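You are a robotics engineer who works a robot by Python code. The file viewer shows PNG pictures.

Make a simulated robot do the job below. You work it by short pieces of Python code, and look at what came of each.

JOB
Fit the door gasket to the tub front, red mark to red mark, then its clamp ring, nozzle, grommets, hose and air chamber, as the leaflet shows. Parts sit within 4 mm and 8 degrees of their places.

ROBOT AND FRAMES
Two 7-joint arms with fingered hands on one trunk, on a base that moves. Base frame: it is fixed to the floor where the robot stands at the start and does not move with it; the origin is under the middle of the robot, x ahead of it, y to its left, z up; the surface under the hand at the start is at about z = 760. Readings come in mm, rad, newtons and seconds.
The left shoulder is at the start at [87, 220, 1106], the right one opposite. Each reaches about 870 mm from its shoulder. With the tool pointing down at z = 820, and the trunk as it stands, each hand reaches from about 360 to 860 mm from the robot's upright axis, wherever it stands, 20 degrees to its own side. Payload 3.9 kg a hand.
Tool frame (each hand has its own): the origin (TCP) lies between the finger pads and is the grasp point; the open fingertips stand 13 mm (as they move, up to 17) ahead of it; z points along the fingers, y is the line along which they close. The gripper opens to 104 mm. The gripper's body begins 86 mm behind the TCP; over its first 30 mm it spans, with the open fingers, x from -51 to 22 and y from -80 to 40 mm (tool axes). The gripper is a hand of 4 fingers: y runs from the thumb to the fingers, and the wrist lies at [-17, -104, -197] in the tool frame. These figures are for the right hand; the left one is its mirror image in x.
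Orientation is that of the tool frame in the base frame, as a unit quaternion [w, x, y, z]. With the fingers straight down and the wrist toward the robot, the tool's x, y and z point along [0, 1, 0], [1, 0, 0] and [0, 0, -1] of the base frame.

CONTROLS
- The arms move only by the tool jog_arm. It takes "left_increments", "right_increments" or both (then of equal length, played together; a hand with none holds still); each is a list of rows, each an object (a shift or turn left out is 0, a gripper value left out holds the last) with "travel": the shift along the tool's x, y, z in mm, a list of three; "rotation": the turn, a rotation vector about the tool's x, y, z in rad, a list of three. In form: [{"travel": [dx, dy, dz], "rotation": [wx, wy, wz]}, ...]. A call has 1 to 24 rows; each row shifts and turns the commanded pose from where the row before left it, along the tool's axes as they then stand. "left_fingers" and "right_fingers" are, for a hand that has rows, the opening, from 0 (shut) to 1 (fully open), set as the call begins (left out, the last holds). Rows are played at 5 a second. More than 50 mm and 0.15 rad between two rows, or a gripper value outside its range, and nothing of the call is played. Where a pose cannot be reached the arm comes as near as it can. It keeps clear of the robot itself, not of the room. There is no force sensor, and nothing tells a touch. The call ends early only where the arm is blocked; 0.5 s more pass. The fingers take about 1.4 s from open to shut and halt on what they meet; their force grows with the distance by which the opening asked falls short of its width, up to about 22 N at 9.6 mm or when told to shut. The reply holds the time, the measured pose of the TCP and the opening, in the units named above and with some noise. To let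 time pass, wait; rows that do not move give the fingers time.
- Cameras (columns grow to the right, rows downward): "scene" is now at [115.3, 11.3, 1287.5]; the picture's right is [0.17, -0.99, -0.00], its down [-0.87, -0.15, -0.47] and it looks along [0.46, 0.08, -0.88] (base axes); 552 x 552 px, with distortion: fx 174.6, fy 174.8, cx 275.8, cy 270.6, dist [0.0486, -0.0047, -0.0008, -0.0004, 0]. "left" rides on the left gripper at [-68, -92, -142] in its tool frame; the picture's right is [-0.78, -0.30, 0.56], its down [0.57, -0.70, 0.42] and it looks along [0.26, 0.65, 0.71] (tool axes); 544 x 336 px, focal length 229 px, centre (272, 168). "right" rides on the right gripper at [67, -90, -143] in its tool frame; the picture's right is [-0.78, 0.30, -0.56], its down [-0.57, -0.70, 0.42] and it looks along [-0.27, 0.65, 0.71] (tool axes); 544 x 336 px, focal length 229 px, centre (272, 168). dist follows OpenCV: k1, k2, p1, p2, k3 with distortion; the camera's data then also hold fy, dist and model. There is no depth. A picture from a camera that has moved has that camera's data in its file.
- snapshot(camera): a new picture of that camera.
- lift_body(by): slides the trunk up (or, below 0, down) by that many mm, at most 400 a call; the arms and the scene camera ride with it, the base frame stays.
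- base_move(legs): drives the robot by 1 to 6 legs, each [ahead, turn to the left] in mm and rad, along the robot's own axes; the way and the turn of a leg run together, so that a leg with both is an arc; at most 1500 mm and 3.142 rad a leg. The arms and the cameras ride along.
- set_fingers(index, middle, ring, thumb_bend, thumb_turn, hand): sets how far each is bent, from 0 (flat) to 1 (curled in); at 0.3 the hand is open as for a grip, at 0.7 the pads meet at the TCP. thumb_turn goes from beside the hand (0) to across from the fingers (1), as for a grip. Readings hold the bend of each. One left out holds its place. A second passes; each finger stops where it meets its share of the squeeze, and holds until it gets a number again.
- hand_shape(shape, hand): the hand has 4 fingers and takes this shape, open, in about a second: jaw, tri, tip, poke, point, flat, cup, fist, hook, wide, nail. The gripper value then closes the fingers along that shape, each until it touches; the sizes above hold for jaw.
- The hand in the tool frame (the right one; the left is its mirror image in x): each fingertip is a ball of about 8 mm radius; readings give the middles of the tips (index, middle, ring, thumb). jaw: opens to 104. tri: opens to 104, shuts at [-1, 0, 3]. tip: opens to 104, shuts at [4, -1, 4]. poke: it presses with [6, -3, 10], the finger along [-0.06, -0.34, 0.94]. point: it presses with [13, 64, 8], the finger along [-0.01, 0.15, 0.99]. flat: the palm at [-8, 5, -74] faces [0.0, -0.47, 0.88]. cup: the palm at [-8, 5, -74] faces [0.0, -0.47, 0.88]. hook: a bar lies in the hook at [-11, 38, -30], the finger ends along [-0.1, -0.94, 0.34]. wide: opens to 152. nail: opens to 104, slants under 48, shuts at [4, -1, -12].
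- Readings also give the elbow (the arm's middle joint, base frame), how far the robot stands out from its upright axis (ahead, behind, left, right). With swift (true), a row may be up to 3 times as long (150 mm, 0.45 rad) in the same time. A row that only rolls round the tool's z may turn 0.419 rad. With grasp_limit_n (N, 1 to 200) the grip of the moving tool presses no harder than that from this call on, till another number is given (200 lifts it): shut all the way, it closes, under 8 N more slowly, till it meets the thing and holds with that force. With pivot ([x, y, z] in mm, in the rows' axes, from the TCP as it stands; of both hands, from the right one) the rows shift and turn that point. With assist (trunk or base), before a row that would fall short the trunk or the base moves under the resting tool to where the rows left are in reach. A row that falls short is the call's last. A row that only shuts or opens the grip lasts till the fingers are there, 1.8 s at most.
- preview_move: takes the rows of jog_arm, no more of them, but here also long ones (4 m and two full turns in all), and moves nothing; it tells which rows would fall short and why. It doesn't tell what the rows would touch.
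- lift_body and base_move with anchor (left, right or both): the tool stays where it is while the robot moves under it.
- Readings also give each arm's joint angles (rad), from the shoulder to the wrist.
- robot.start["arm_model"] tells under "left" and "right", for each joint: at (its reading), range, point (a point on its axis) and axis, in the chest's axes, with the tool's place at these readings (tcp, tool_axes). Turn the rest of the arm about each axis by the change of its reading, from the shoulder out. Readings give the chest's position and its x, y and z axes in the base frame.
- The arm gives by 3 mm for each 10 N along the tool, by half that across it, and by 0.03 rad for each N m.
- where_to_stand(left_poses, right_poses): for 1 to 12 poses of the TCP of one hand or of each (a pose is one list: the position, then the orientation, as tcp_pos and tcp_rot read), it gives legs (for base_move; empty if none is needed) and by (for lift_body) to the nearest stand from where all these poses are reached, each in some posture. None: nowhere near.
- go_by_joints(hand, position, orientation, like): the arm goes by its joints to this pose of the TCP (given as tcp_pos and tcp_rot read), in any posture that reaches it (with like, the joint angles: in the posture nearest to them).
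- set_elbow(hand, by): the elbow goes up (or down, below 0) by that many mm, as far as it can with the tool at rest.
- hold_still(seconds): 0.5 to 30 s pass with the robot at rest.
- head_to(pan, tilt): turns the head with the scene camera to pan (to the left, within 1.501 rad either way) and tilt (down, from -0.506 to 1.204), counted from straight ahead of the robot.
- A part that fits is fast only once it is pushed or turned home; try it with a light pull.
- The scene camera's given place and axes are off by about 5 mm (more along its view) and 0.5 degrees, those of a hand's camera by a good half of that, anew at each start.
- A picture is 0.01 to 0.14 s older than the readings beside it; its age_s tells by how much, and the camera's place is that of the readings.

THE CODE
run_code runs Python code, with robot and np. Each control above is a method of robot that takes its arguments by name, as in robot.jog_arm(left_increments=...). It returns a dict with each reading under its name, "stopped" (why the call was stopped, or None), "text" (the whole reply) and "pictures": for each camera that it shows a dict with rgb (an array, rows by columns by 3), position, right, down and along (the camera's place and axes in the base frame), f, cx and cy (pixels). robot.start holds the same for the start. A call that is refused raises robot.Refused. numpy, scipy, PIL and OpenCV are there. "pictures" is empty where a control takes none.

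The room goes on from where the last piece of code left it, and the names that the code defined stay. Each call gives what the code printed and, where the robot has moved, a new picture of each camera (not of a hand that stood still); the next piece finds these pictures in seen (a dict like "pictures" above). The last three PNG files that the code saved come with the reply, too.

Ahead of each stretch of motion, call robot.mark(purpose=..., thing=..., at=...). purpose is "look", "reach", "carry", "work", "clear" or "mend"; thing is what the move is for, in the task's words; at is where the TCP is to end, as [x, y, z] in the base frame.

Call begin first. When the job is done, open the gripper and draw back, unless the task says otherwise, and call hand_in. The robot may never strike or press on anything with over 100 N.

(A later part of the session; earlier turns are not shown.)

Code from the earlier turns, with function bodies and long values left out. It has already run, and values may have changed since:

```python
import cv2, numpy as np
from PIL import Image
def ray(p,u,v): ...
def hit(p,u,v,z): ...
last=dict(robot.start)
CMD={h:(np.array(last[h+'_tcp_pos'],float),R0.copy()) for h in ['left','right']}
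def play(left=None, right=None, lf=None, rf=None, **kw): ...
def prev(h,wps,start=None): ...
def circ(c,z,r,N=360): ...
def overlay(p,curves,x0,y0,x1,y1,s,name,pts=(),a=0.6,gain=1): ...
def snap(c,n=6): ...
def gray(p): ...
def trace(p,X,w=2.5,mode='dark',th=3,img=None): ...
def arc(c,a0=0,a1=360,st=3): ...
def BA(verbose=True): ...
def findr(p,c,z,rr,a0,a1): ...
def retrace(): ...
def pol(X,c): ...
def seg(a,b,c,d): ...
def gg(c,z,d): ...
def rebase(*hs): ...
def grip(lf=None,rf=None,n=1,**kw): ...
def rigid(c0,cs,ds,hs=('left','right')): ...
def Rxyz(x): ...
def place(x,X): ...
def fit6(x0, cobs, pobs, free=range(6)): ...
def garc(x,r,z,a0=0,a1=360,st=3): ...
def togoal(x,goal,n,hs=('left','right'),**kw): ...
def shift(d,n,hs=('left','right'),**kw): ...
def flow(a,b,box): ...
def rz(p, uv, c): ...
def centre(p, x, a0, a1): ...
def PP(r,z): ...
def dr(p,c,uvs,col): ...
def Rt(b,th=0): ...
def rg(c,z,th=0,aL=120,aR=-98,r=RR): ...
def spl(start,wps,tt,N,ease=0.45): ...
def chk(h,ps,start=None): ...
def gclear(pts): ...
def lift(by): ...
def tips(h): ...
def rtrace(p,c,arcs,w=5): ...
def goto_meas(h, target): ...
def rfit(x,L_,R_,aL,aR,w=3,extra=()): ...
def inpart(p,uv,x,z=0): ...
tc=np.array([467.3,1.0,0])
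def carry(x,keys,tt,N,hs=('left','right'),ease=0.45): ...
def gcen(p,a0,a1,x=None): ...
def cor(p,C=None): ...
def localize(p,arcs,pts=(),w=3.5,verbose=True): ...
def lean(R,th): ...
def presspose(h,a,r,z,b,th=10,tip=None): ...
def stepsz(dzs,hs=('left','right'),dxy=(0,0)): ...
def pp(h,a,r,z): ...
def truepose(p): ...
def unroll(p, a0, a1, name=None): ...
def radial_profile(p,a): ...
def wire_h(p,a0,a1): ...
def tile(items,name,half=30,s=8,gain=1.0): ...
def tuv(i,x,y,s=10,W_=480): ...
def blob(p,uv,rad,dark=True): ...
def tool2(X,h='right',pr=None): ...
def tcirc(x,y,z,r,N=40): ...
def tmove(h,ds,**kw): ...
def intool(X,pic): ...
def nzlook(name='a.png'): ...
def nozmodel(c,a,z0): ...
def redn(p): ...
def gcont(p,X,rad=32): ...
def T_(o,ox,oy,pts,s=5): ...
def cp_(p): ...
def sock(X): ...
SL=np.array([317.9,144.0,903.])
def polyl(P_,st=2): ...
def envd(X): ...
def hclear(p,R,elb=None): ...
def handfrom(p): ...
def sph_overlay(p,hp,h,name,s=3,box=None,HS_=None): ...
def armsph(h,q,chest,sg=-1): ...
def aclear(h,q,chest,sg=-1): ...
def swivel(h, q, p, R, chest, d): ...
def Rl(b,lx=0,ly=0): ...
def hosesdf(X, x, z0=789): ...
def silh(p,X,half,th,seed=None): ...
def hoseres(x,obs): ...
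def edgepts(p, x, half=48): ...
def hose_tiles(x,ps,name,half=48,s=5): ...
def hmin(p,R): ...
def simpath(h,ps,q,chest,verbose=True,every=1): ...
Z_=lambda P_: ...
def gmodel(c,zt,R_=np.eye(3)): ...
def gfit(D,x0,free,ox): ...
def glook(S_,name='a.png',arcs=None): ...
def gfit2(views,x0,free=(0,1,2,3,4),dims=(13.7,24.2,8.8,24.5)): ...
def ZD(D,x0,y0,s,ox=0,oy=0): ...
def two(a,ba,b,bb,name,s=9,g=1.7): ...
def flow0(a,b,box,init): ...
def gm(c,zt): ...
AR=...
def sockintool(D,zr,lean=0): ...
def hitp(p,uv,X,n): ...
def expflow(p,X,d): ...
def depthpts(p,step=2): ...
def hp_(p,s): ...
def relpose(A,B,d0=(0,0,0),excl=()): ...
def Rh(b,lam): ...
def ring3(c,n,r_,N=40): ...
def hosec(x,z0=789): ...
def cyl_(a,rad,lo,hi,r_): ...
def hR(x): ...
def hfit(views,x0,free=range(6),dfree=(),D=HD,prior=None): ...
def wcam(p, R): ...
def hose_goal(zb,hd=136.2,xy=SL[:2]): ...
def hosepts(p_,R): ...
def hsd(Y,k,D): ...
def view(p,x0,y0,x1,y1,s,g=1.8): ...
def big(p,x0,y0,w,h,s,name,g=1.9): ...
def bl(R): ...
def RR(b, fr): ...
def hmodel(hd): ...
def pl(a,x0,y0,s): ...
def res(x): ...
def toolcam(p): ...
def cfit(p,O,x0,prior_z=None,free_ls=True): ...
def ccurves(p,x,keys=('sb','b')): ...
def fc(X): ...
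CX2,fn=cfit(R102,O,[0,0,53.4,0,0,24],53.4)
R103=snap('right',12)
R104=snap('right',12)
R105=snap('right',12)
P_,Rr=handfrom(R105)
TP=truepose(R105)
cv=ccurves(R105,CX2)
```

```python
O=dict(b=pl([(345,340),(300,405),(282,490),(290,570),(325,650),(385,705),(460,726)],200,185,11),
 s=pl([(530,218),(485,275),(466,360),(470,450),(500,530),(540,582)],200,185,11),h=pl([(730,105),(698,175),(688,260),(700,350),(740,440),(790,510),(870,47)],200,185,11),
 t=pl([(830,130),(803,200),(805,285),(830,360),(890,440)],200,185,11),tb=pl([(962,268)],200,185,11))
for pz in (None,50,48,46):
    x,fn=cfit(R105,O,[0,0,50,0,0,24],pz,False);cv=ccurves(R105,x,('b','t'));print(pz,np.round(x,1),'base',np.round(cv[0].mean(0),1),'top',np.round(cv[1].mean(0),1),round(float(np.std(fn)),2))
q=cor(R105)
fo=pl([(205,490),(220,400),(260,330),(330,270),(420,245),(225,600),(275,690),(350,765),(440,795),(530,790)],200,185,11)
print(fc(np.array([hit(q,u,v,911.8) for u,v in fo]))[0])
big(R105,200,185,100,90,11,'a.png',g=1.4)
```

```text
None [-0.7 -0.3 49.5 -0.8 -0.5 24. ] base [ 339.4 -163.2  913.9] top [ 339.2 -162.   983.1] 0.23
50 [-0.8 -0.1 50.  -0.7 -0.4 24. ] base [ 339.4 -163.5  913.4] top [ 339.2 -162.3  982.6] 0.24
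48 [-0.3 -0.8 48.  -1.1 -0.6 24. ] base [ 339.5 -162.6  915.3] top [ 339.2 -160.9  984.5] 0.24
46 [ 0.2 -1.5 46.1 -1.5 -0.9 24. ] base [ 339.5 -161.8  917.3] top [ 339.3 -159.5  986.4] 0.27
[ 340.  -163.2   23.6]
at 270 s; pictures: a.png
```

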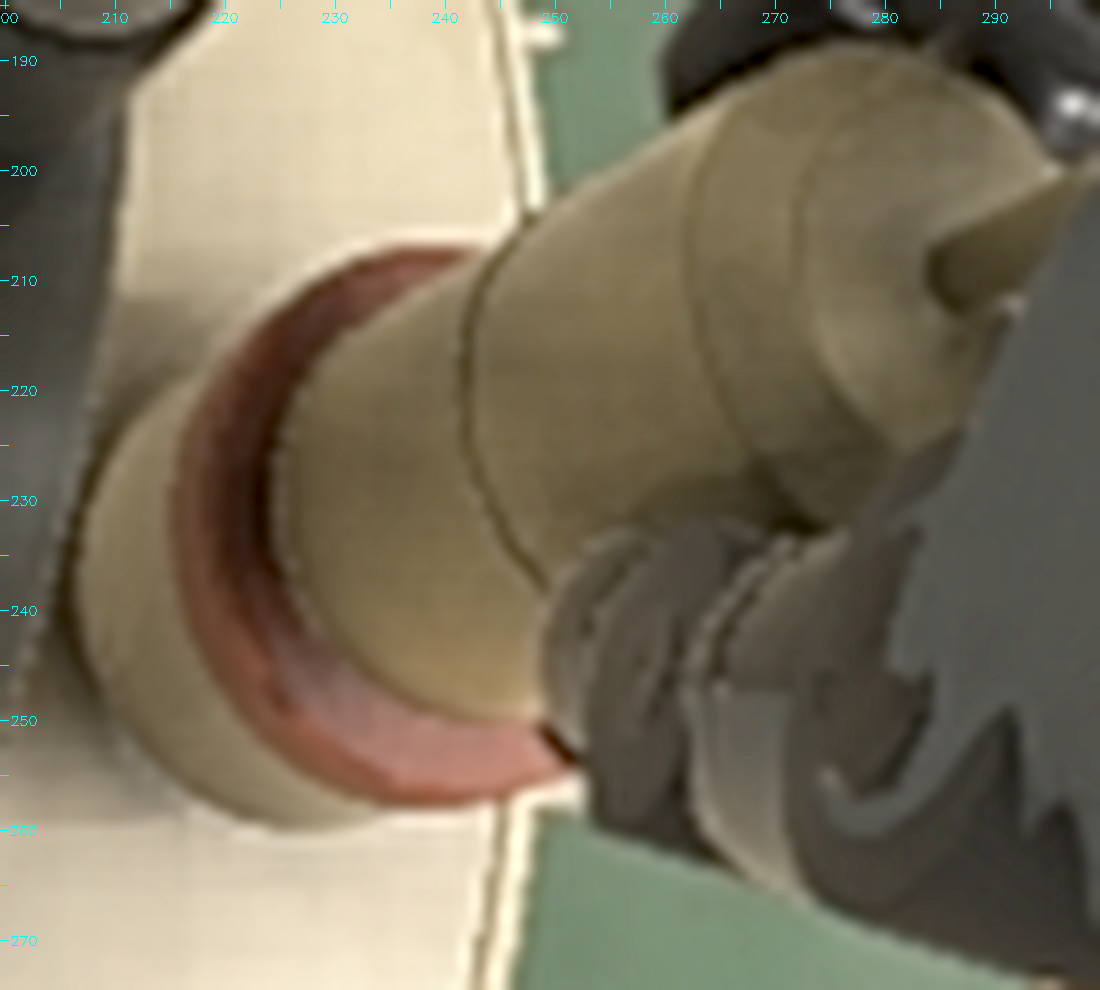

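```python
stepsz([3,6,8,9.5],hs=('right',))
R106=snap('right',12);localize(R106,AR,w=4)
P_,Rr=handfrom(R106);TP=truepose(R106);print('true',TP(P_)[0],'cmd',CMD['right'][0],last['right_fingertips'])
big(R106,200,185,100,90,11,'a.png',g=1.4)
print('chamber',flow0(R105,R106,(238,205,290,232),(0,0)),'socket',flow0(R105,R106,(204,225,222,262),(0,0)))
print(relpose(R105,R106,(0,0,2)))
```

```text
right [ 338.9 -161.6  965.7] err [-4.  -1.1 -1.3] rot err deg [-0.1  0.2  0.6] w 27.4 q [0.83, 0.81, -1.92, 2.1, 0.38, -1.72, 2.87] elb [273.9, -385.8, 1328.6]
right fix [0.34, -1.13, 1.27, -0.12, -0.07, 0.14] med res px 0.11 [9, 20, 44]
true [ 339.6 -163.5  964.5] cmd [ 342.9 -160.5  967. ] [[9.1, 21.2, 4.4], [-11.5, 21.5, 3.3], [-30.2, -4.0, -65.5], [0.2, -23.7, 1.6]]
chamber (array([-1.1,  0.1], dtype=float32), 0.96) socket (array([-1.2, -0.2], dtype=float32), 0.99)
[-0.2 -0.6  1.2  0.1  0.4  0.1]
at 271 s; pictures: scene, a.png
```

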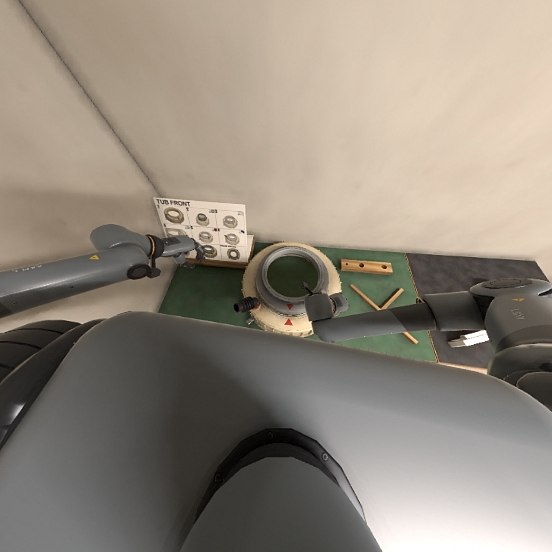

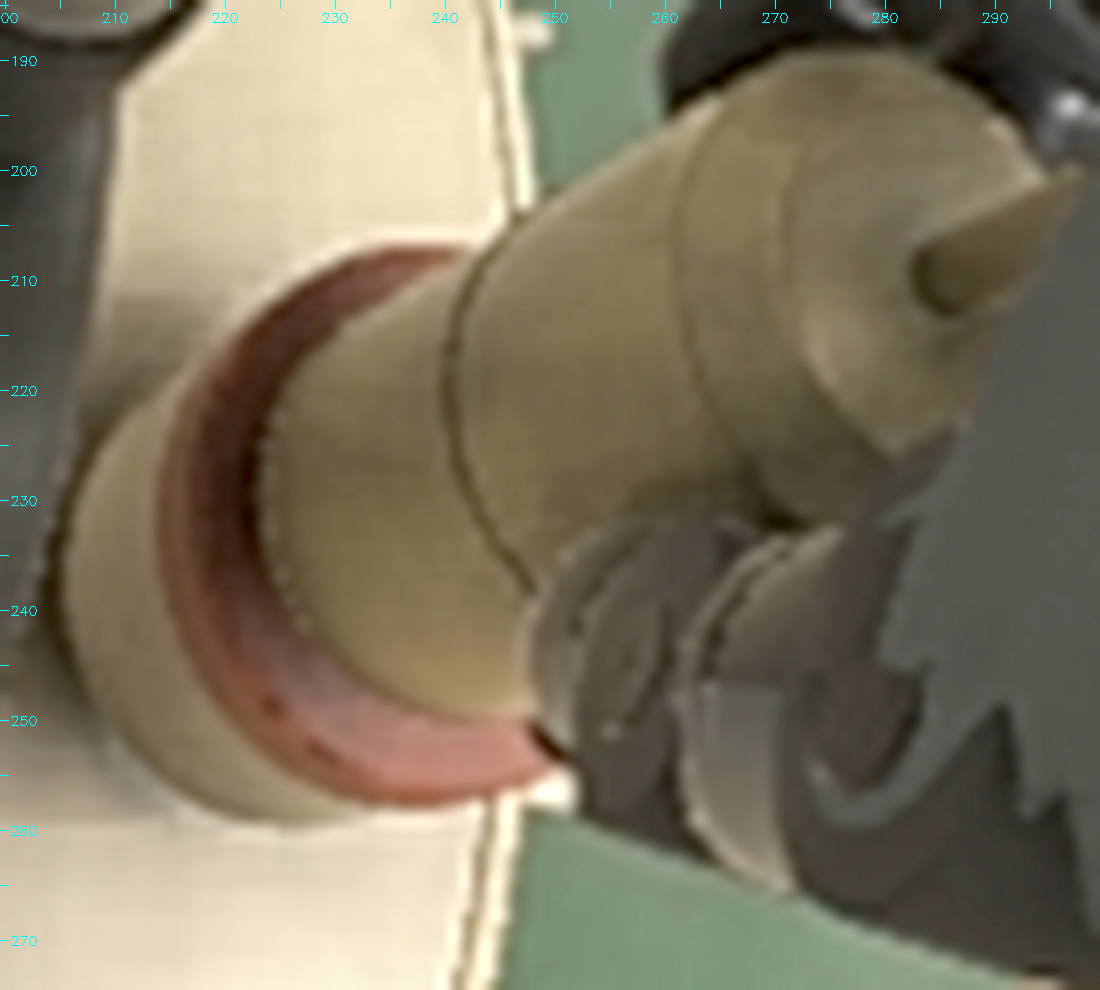

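```python
robot.mark(purpose='clear',thing='air chamber',at=[400,-300,1070])
stepsz([-2,-3.5],hs=('right',))
grip(rf=0.6,n=2)
R107=snap('right',10);localize(R107,AR,w=4)
big(R107,190,150,130,130,8,'a.png',g=1.4)
p,R=CMD['right']
wps=[(p+[0,-1,30],R),(p+[2,-8,62],R),(np.array([365,-225,1050.]),Rt(-48)),(np.array([410,-300,1065.]),Rt(-35))]
WO=spl(CMD['right'],wps,[0,.22,.42,.7,1],14,ease=0.5)
prev('right',WO)
q=simpath('right',WO,last['right_joint angles'],last['chest position'],every=2)
```

```text
right [ 339.  -161.5  965.4] err [-3.9 -1.   1.9] rot err deg [-0.1  0.1  0.6] w 27.1 q [0.83, 0.81, -1.92, 2.1, 0.37, -1.72, 2.87] elb [274.7, -385.8, 1331.0]
right [ 340.3 -158.3  966.3] err [-2.6  2.2  2.8] rot err deg [-0.2  0.2  0. ] w 61.3 q [0.82, 0.8, -1.91, 2.1, 0.38, -1.72, 2.87] elb [274.4, -388.6, 1329.3]
[[9.6, 39.2, 4.2], [-10.9, 38.7, 3.5], [-29.7, -7.1, -53.9], [-1.0, -39.6, 2.7]] [0.46, 0.46, 0.95, 0.47, 1.0]
right fix [1.72, -0.9, 1.11, -0.21, -0.05, 0.09] med res px 0.1 [8, 15, 44]
every row is in reach
right fingertips at the last pose, as now bent (base frame): [[445.0, -314.0, 1062.0], [433.0, -331.0, 1062.0], [385.0, -320.0, 1120.0], [374.0, -278.0, 1063.0]]
0 [ 343. -161.  969.] e 0.0 mg 0.21 tipf 25 [0.7, 0.8, -1.8, 2.1, 0.3, -1.8, 2.8] [ 255. -396. 1316.]
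2 [ 343. -161.  986.] e 0.0 mg 0.18 tipf 20 [0.6, 0.8, -1.7, 2.1, 0.2, -1.8, 2.7] [ 223. -407. 1298.]
4 [ 344. -164. 1011.] e 0.0 mg 0.11 tipf 27 [0.5, 0.9, -1.5, 2.2, 0.2, -1.9, 2.6] [ 199. -415. 1289.]
6 [ 348. -178. 1034.] e 0.0 mg 0.12 tipt 44 [0.4, 0.9, -1.4, 2.3, 0.1, -1.9, 2.4] [ 177. -431. 1293.]
8 [ 363. -219. 1048.] e 0.0 mg 0.17 tipt 64 [0.3, 1.1, -1.3, 2.3, 0.0, -1.7, 2.3] [ 152. -464. 1327.]
10 [ 382. -257. 1058.] e 0.0 mg 0.15 tipt 95 [0.3, 1.3, -1.2, 2.4, 0.1, -1.5, 2.1] [ 132. -487. 1364.]
12 [ 402. -288. 1064.] e 0.0 mg 0.17 tipt 125 [0.2, 1.4, -1.1, 2.3, 0.1, -1.3, 2.0] [ 121. -499. 1395.]
13 [ 410. -300. 1065.] e 0.0 mg 0.18 tipt 137 [0.2, 1.4, -1.1, 2.3, 0.1, -1.3, 2.0] [ 117. -502. 1404.]
worst 0.0 0.09 20.0
at 273 s; pictures: scene, right, a.png
```

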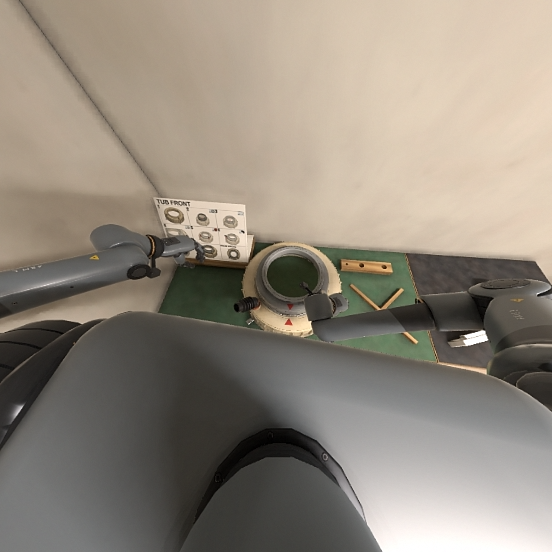

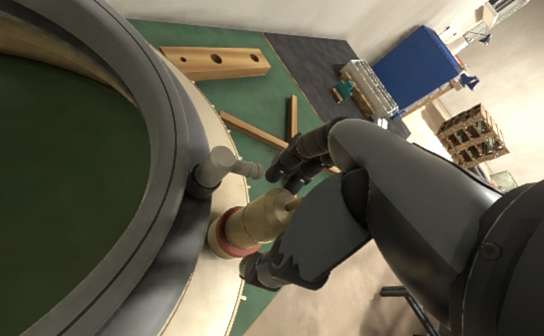

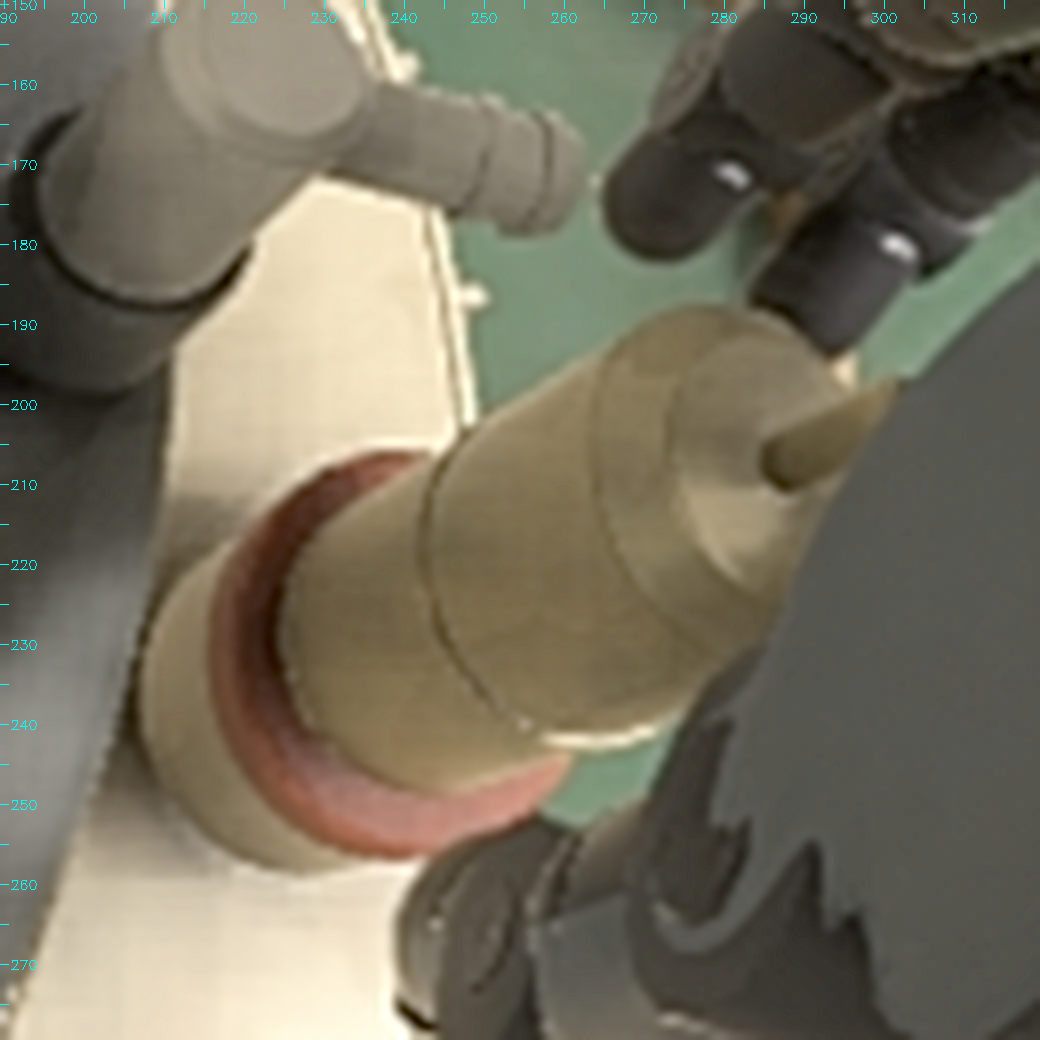

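```python
play(left=[CMD['left']]*len(WO),right=WO,lf=1.0)
R108=snap('right',12);L108=snap('left',12);S108=snap('scene',12)
print(last['chest position'])
big(S108,225,230,130,115,9,'a.png',g=1.2)
Image.fromarray(view(R108,0,0,544,336,2.5,1.4)).save('b.png')
Image.fromarray(view(L108,260,0,544,240,4,1.6)).save('c.png')
```

```text
left [ 372.8  344.9 1124.4] err [ 0.8 -2.1 -0.6] rot err deg [ 0.1 -0.1 -0.3] w 102.8 q [-0.96, 1.52, 0.29, 2.38, 1.08, -0.45, 0.12] elb [-8.4, 503.8, 1486.3]
right [ 408.2 -300.2 1068.5] err [-1.8 -0.2  3.5] rot err deg [-0.   0.3 -0.1] w 61.3 q [1.03, 1.52, -2.0, 2.36, 0.13, -1.19, 2.32] elb [186.4, -492.5, 1483.4]
[-0.4, 0.0, 1469.4]
at 277 s; pictures: scene, right, left, a.png, b.png, c.png
```

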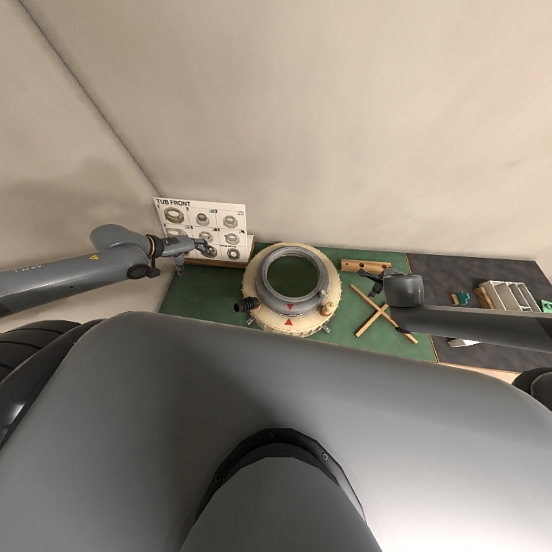

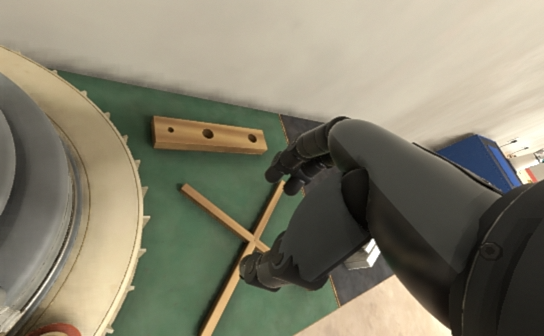

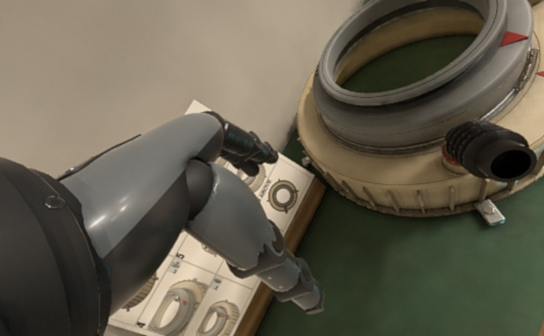

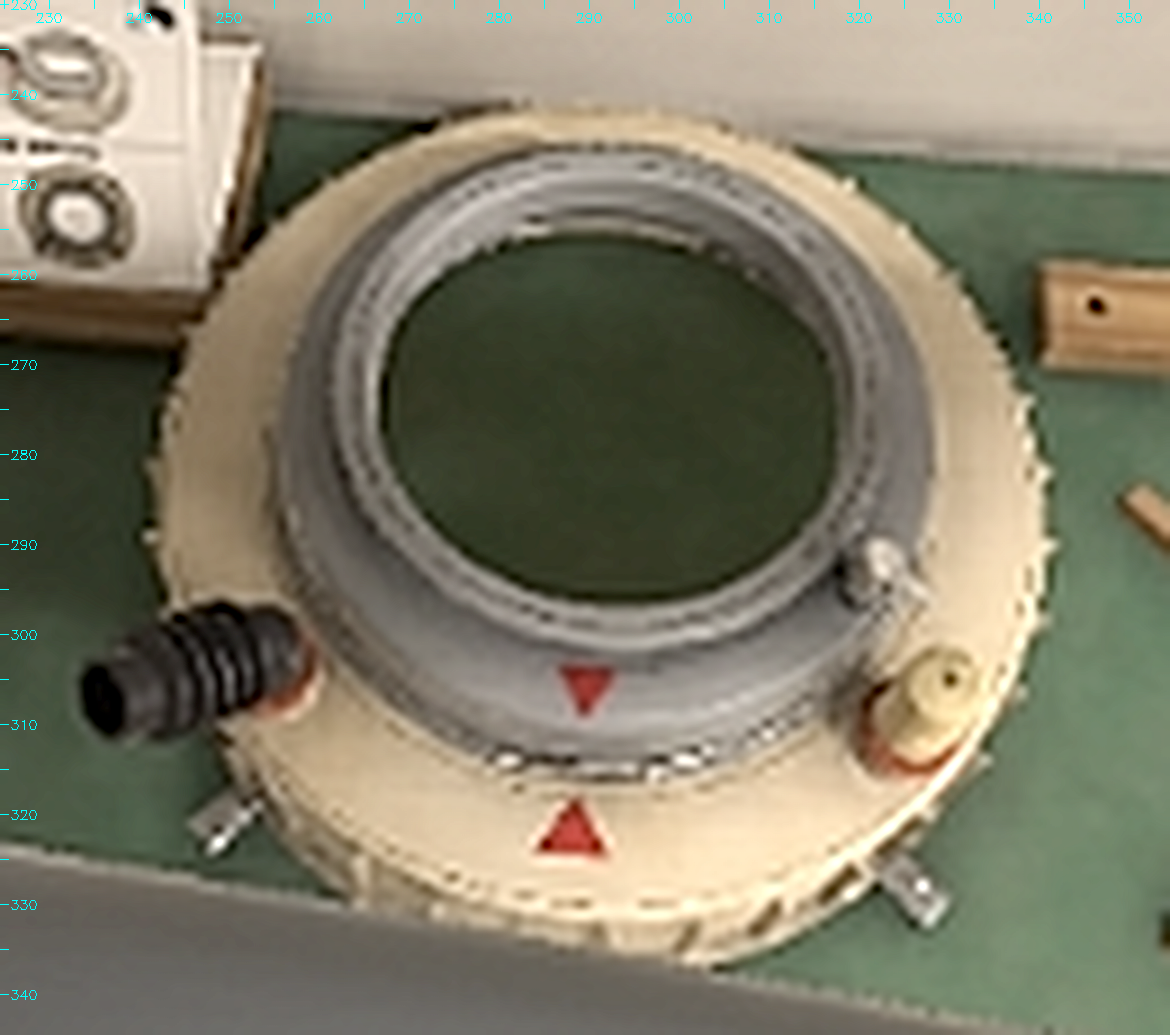

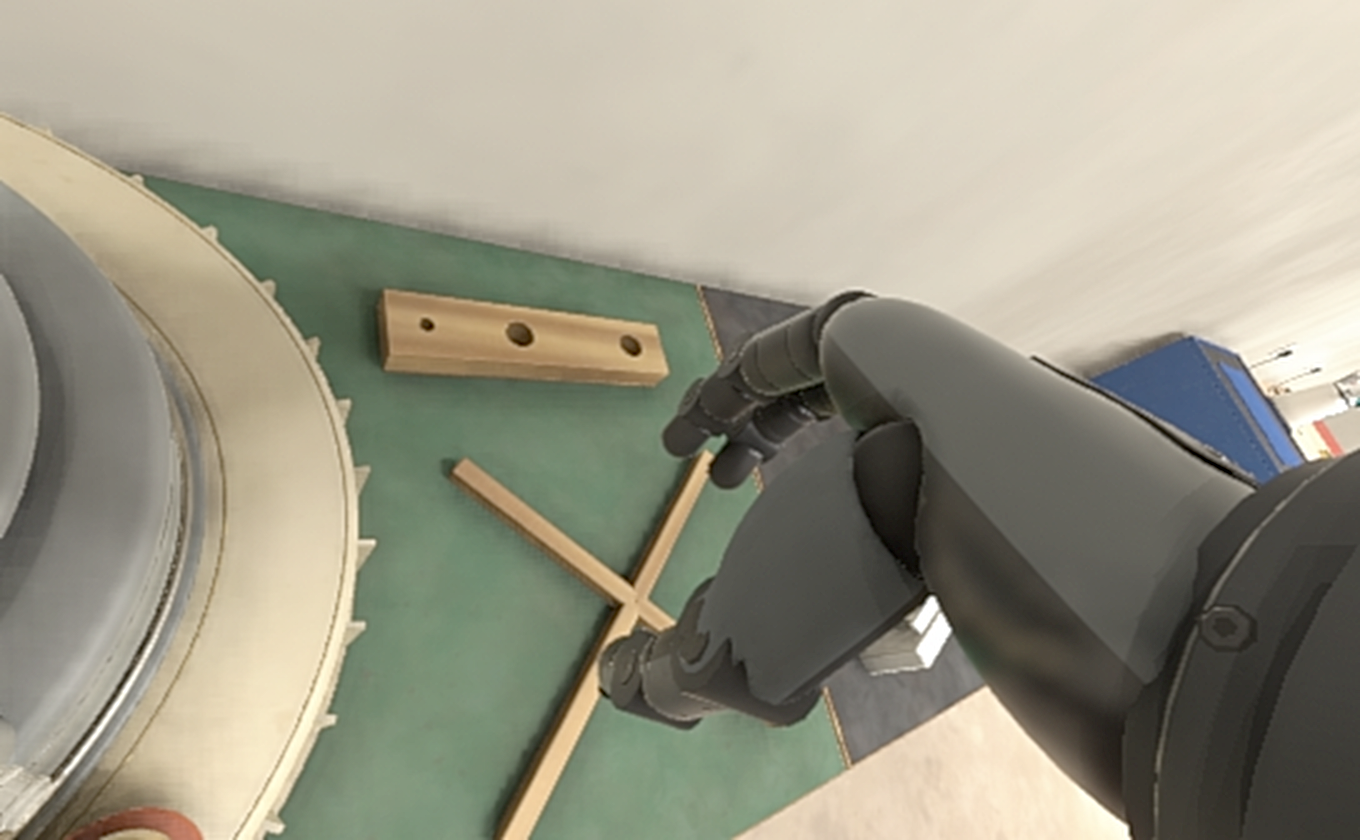

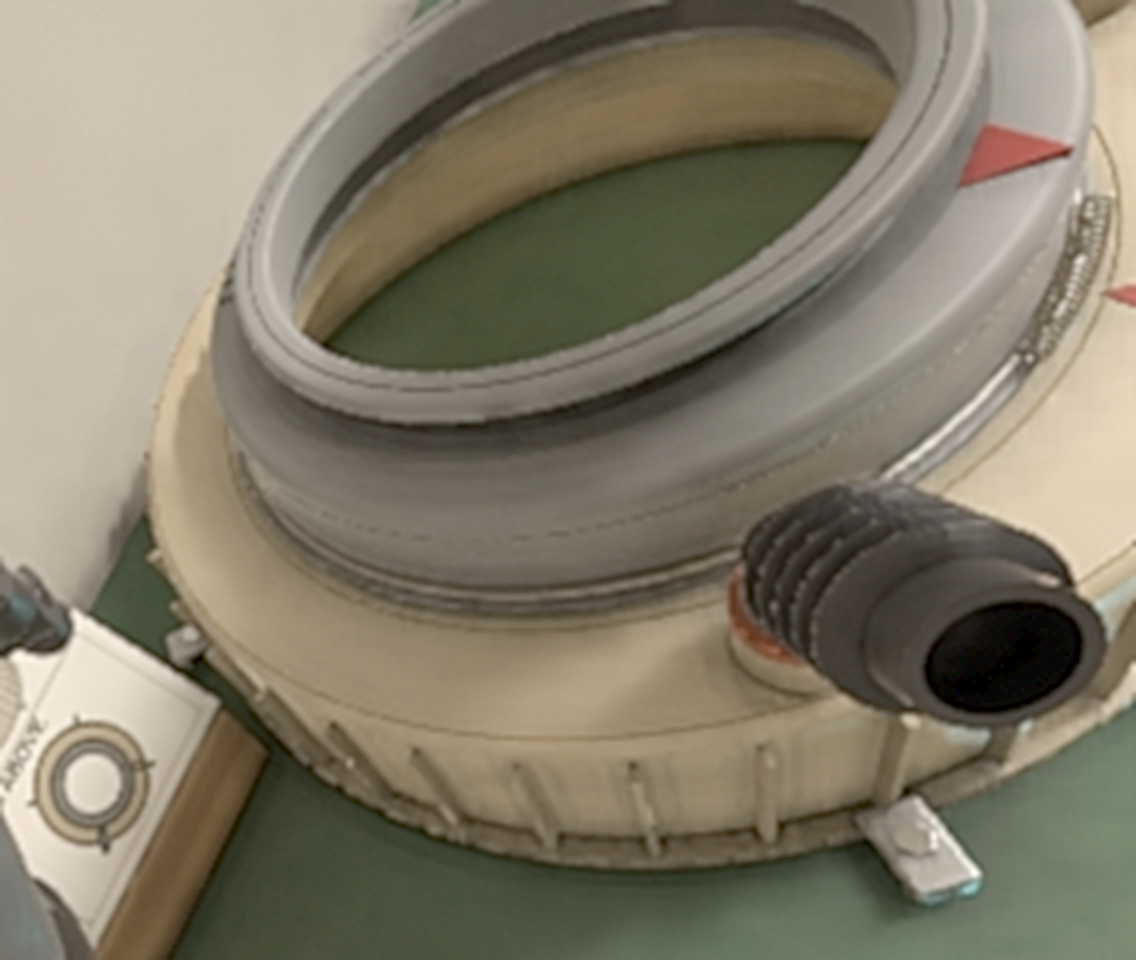

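```python
O=dict(b=pl([(335,520),(295,570),(280,640),(295,710),(340,765),(410,793)],190,150,8),s=pl([(465,432),(432,485),(422,560),(440,640),(485,705),(550,738),(610,743)],190,150,8),
 h=pl([(620,335),(595,390),(592,460),(612,540),(655,610),(700,648),(700,304)],190,150,8),t=pl([(690,372),(670,430),(678,495),(710,555),(750,592)],190,150,8),tb=pl([(795,457)],190,150,8))
x,fn=cfit(R107,O,[0,0,52,0,0,24],None,False);cv=ccurves(R107,x,('b','t'));b_,t_=cv[0].mean(0),cv[1].mean(0)
print('chamber base',np.round(b_,1),'tilt',np.degrees(np.arctan(np.linalg.norm((t_-b_)[:2])/69.2)).round(1))
qL=cor(L108);qS=cor(S108)
uL=pl([(1004,657)],260,0,4)[0];uS=pl([(103,703)],225,230,9)[0]
A=np.zeros((3,3));b=np.zeros(3)
for q_,u in ((qL,uL),(qS,uS)):
    d=ray(q_,*u);M=np.eye(3)-np.outer(d,d);A+=M;b+=M@q_['position']
E=np.linalg.solve(A,b);print('hose end',np.round(E,1),'heading',np.degrees(np.arctan2(E[1]-SL[1],E[0]-SL[0])).round(1))
print('marks',[np.degrees(np.arctan2(*(hit(qS,*pl([uv],225,230,9)[0],z)-tc3)[[1,0]])).round(1) for tc3 in [np.array([tc[0],tc[1],0])] for uv,z in (((585,688),940),((573,835),881))])
```

```text
chamber base [ 339.2 -163.7  910.6] tilt 1.4
hose end [265.9 196.4 997.2] heading 134.8
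marks [np.float64(-177.0), np.float64(-176.4)]
at 277 s; pictures: none, as the robot has not moved
```

Request:
hand_in()

```text
Handed in.
```

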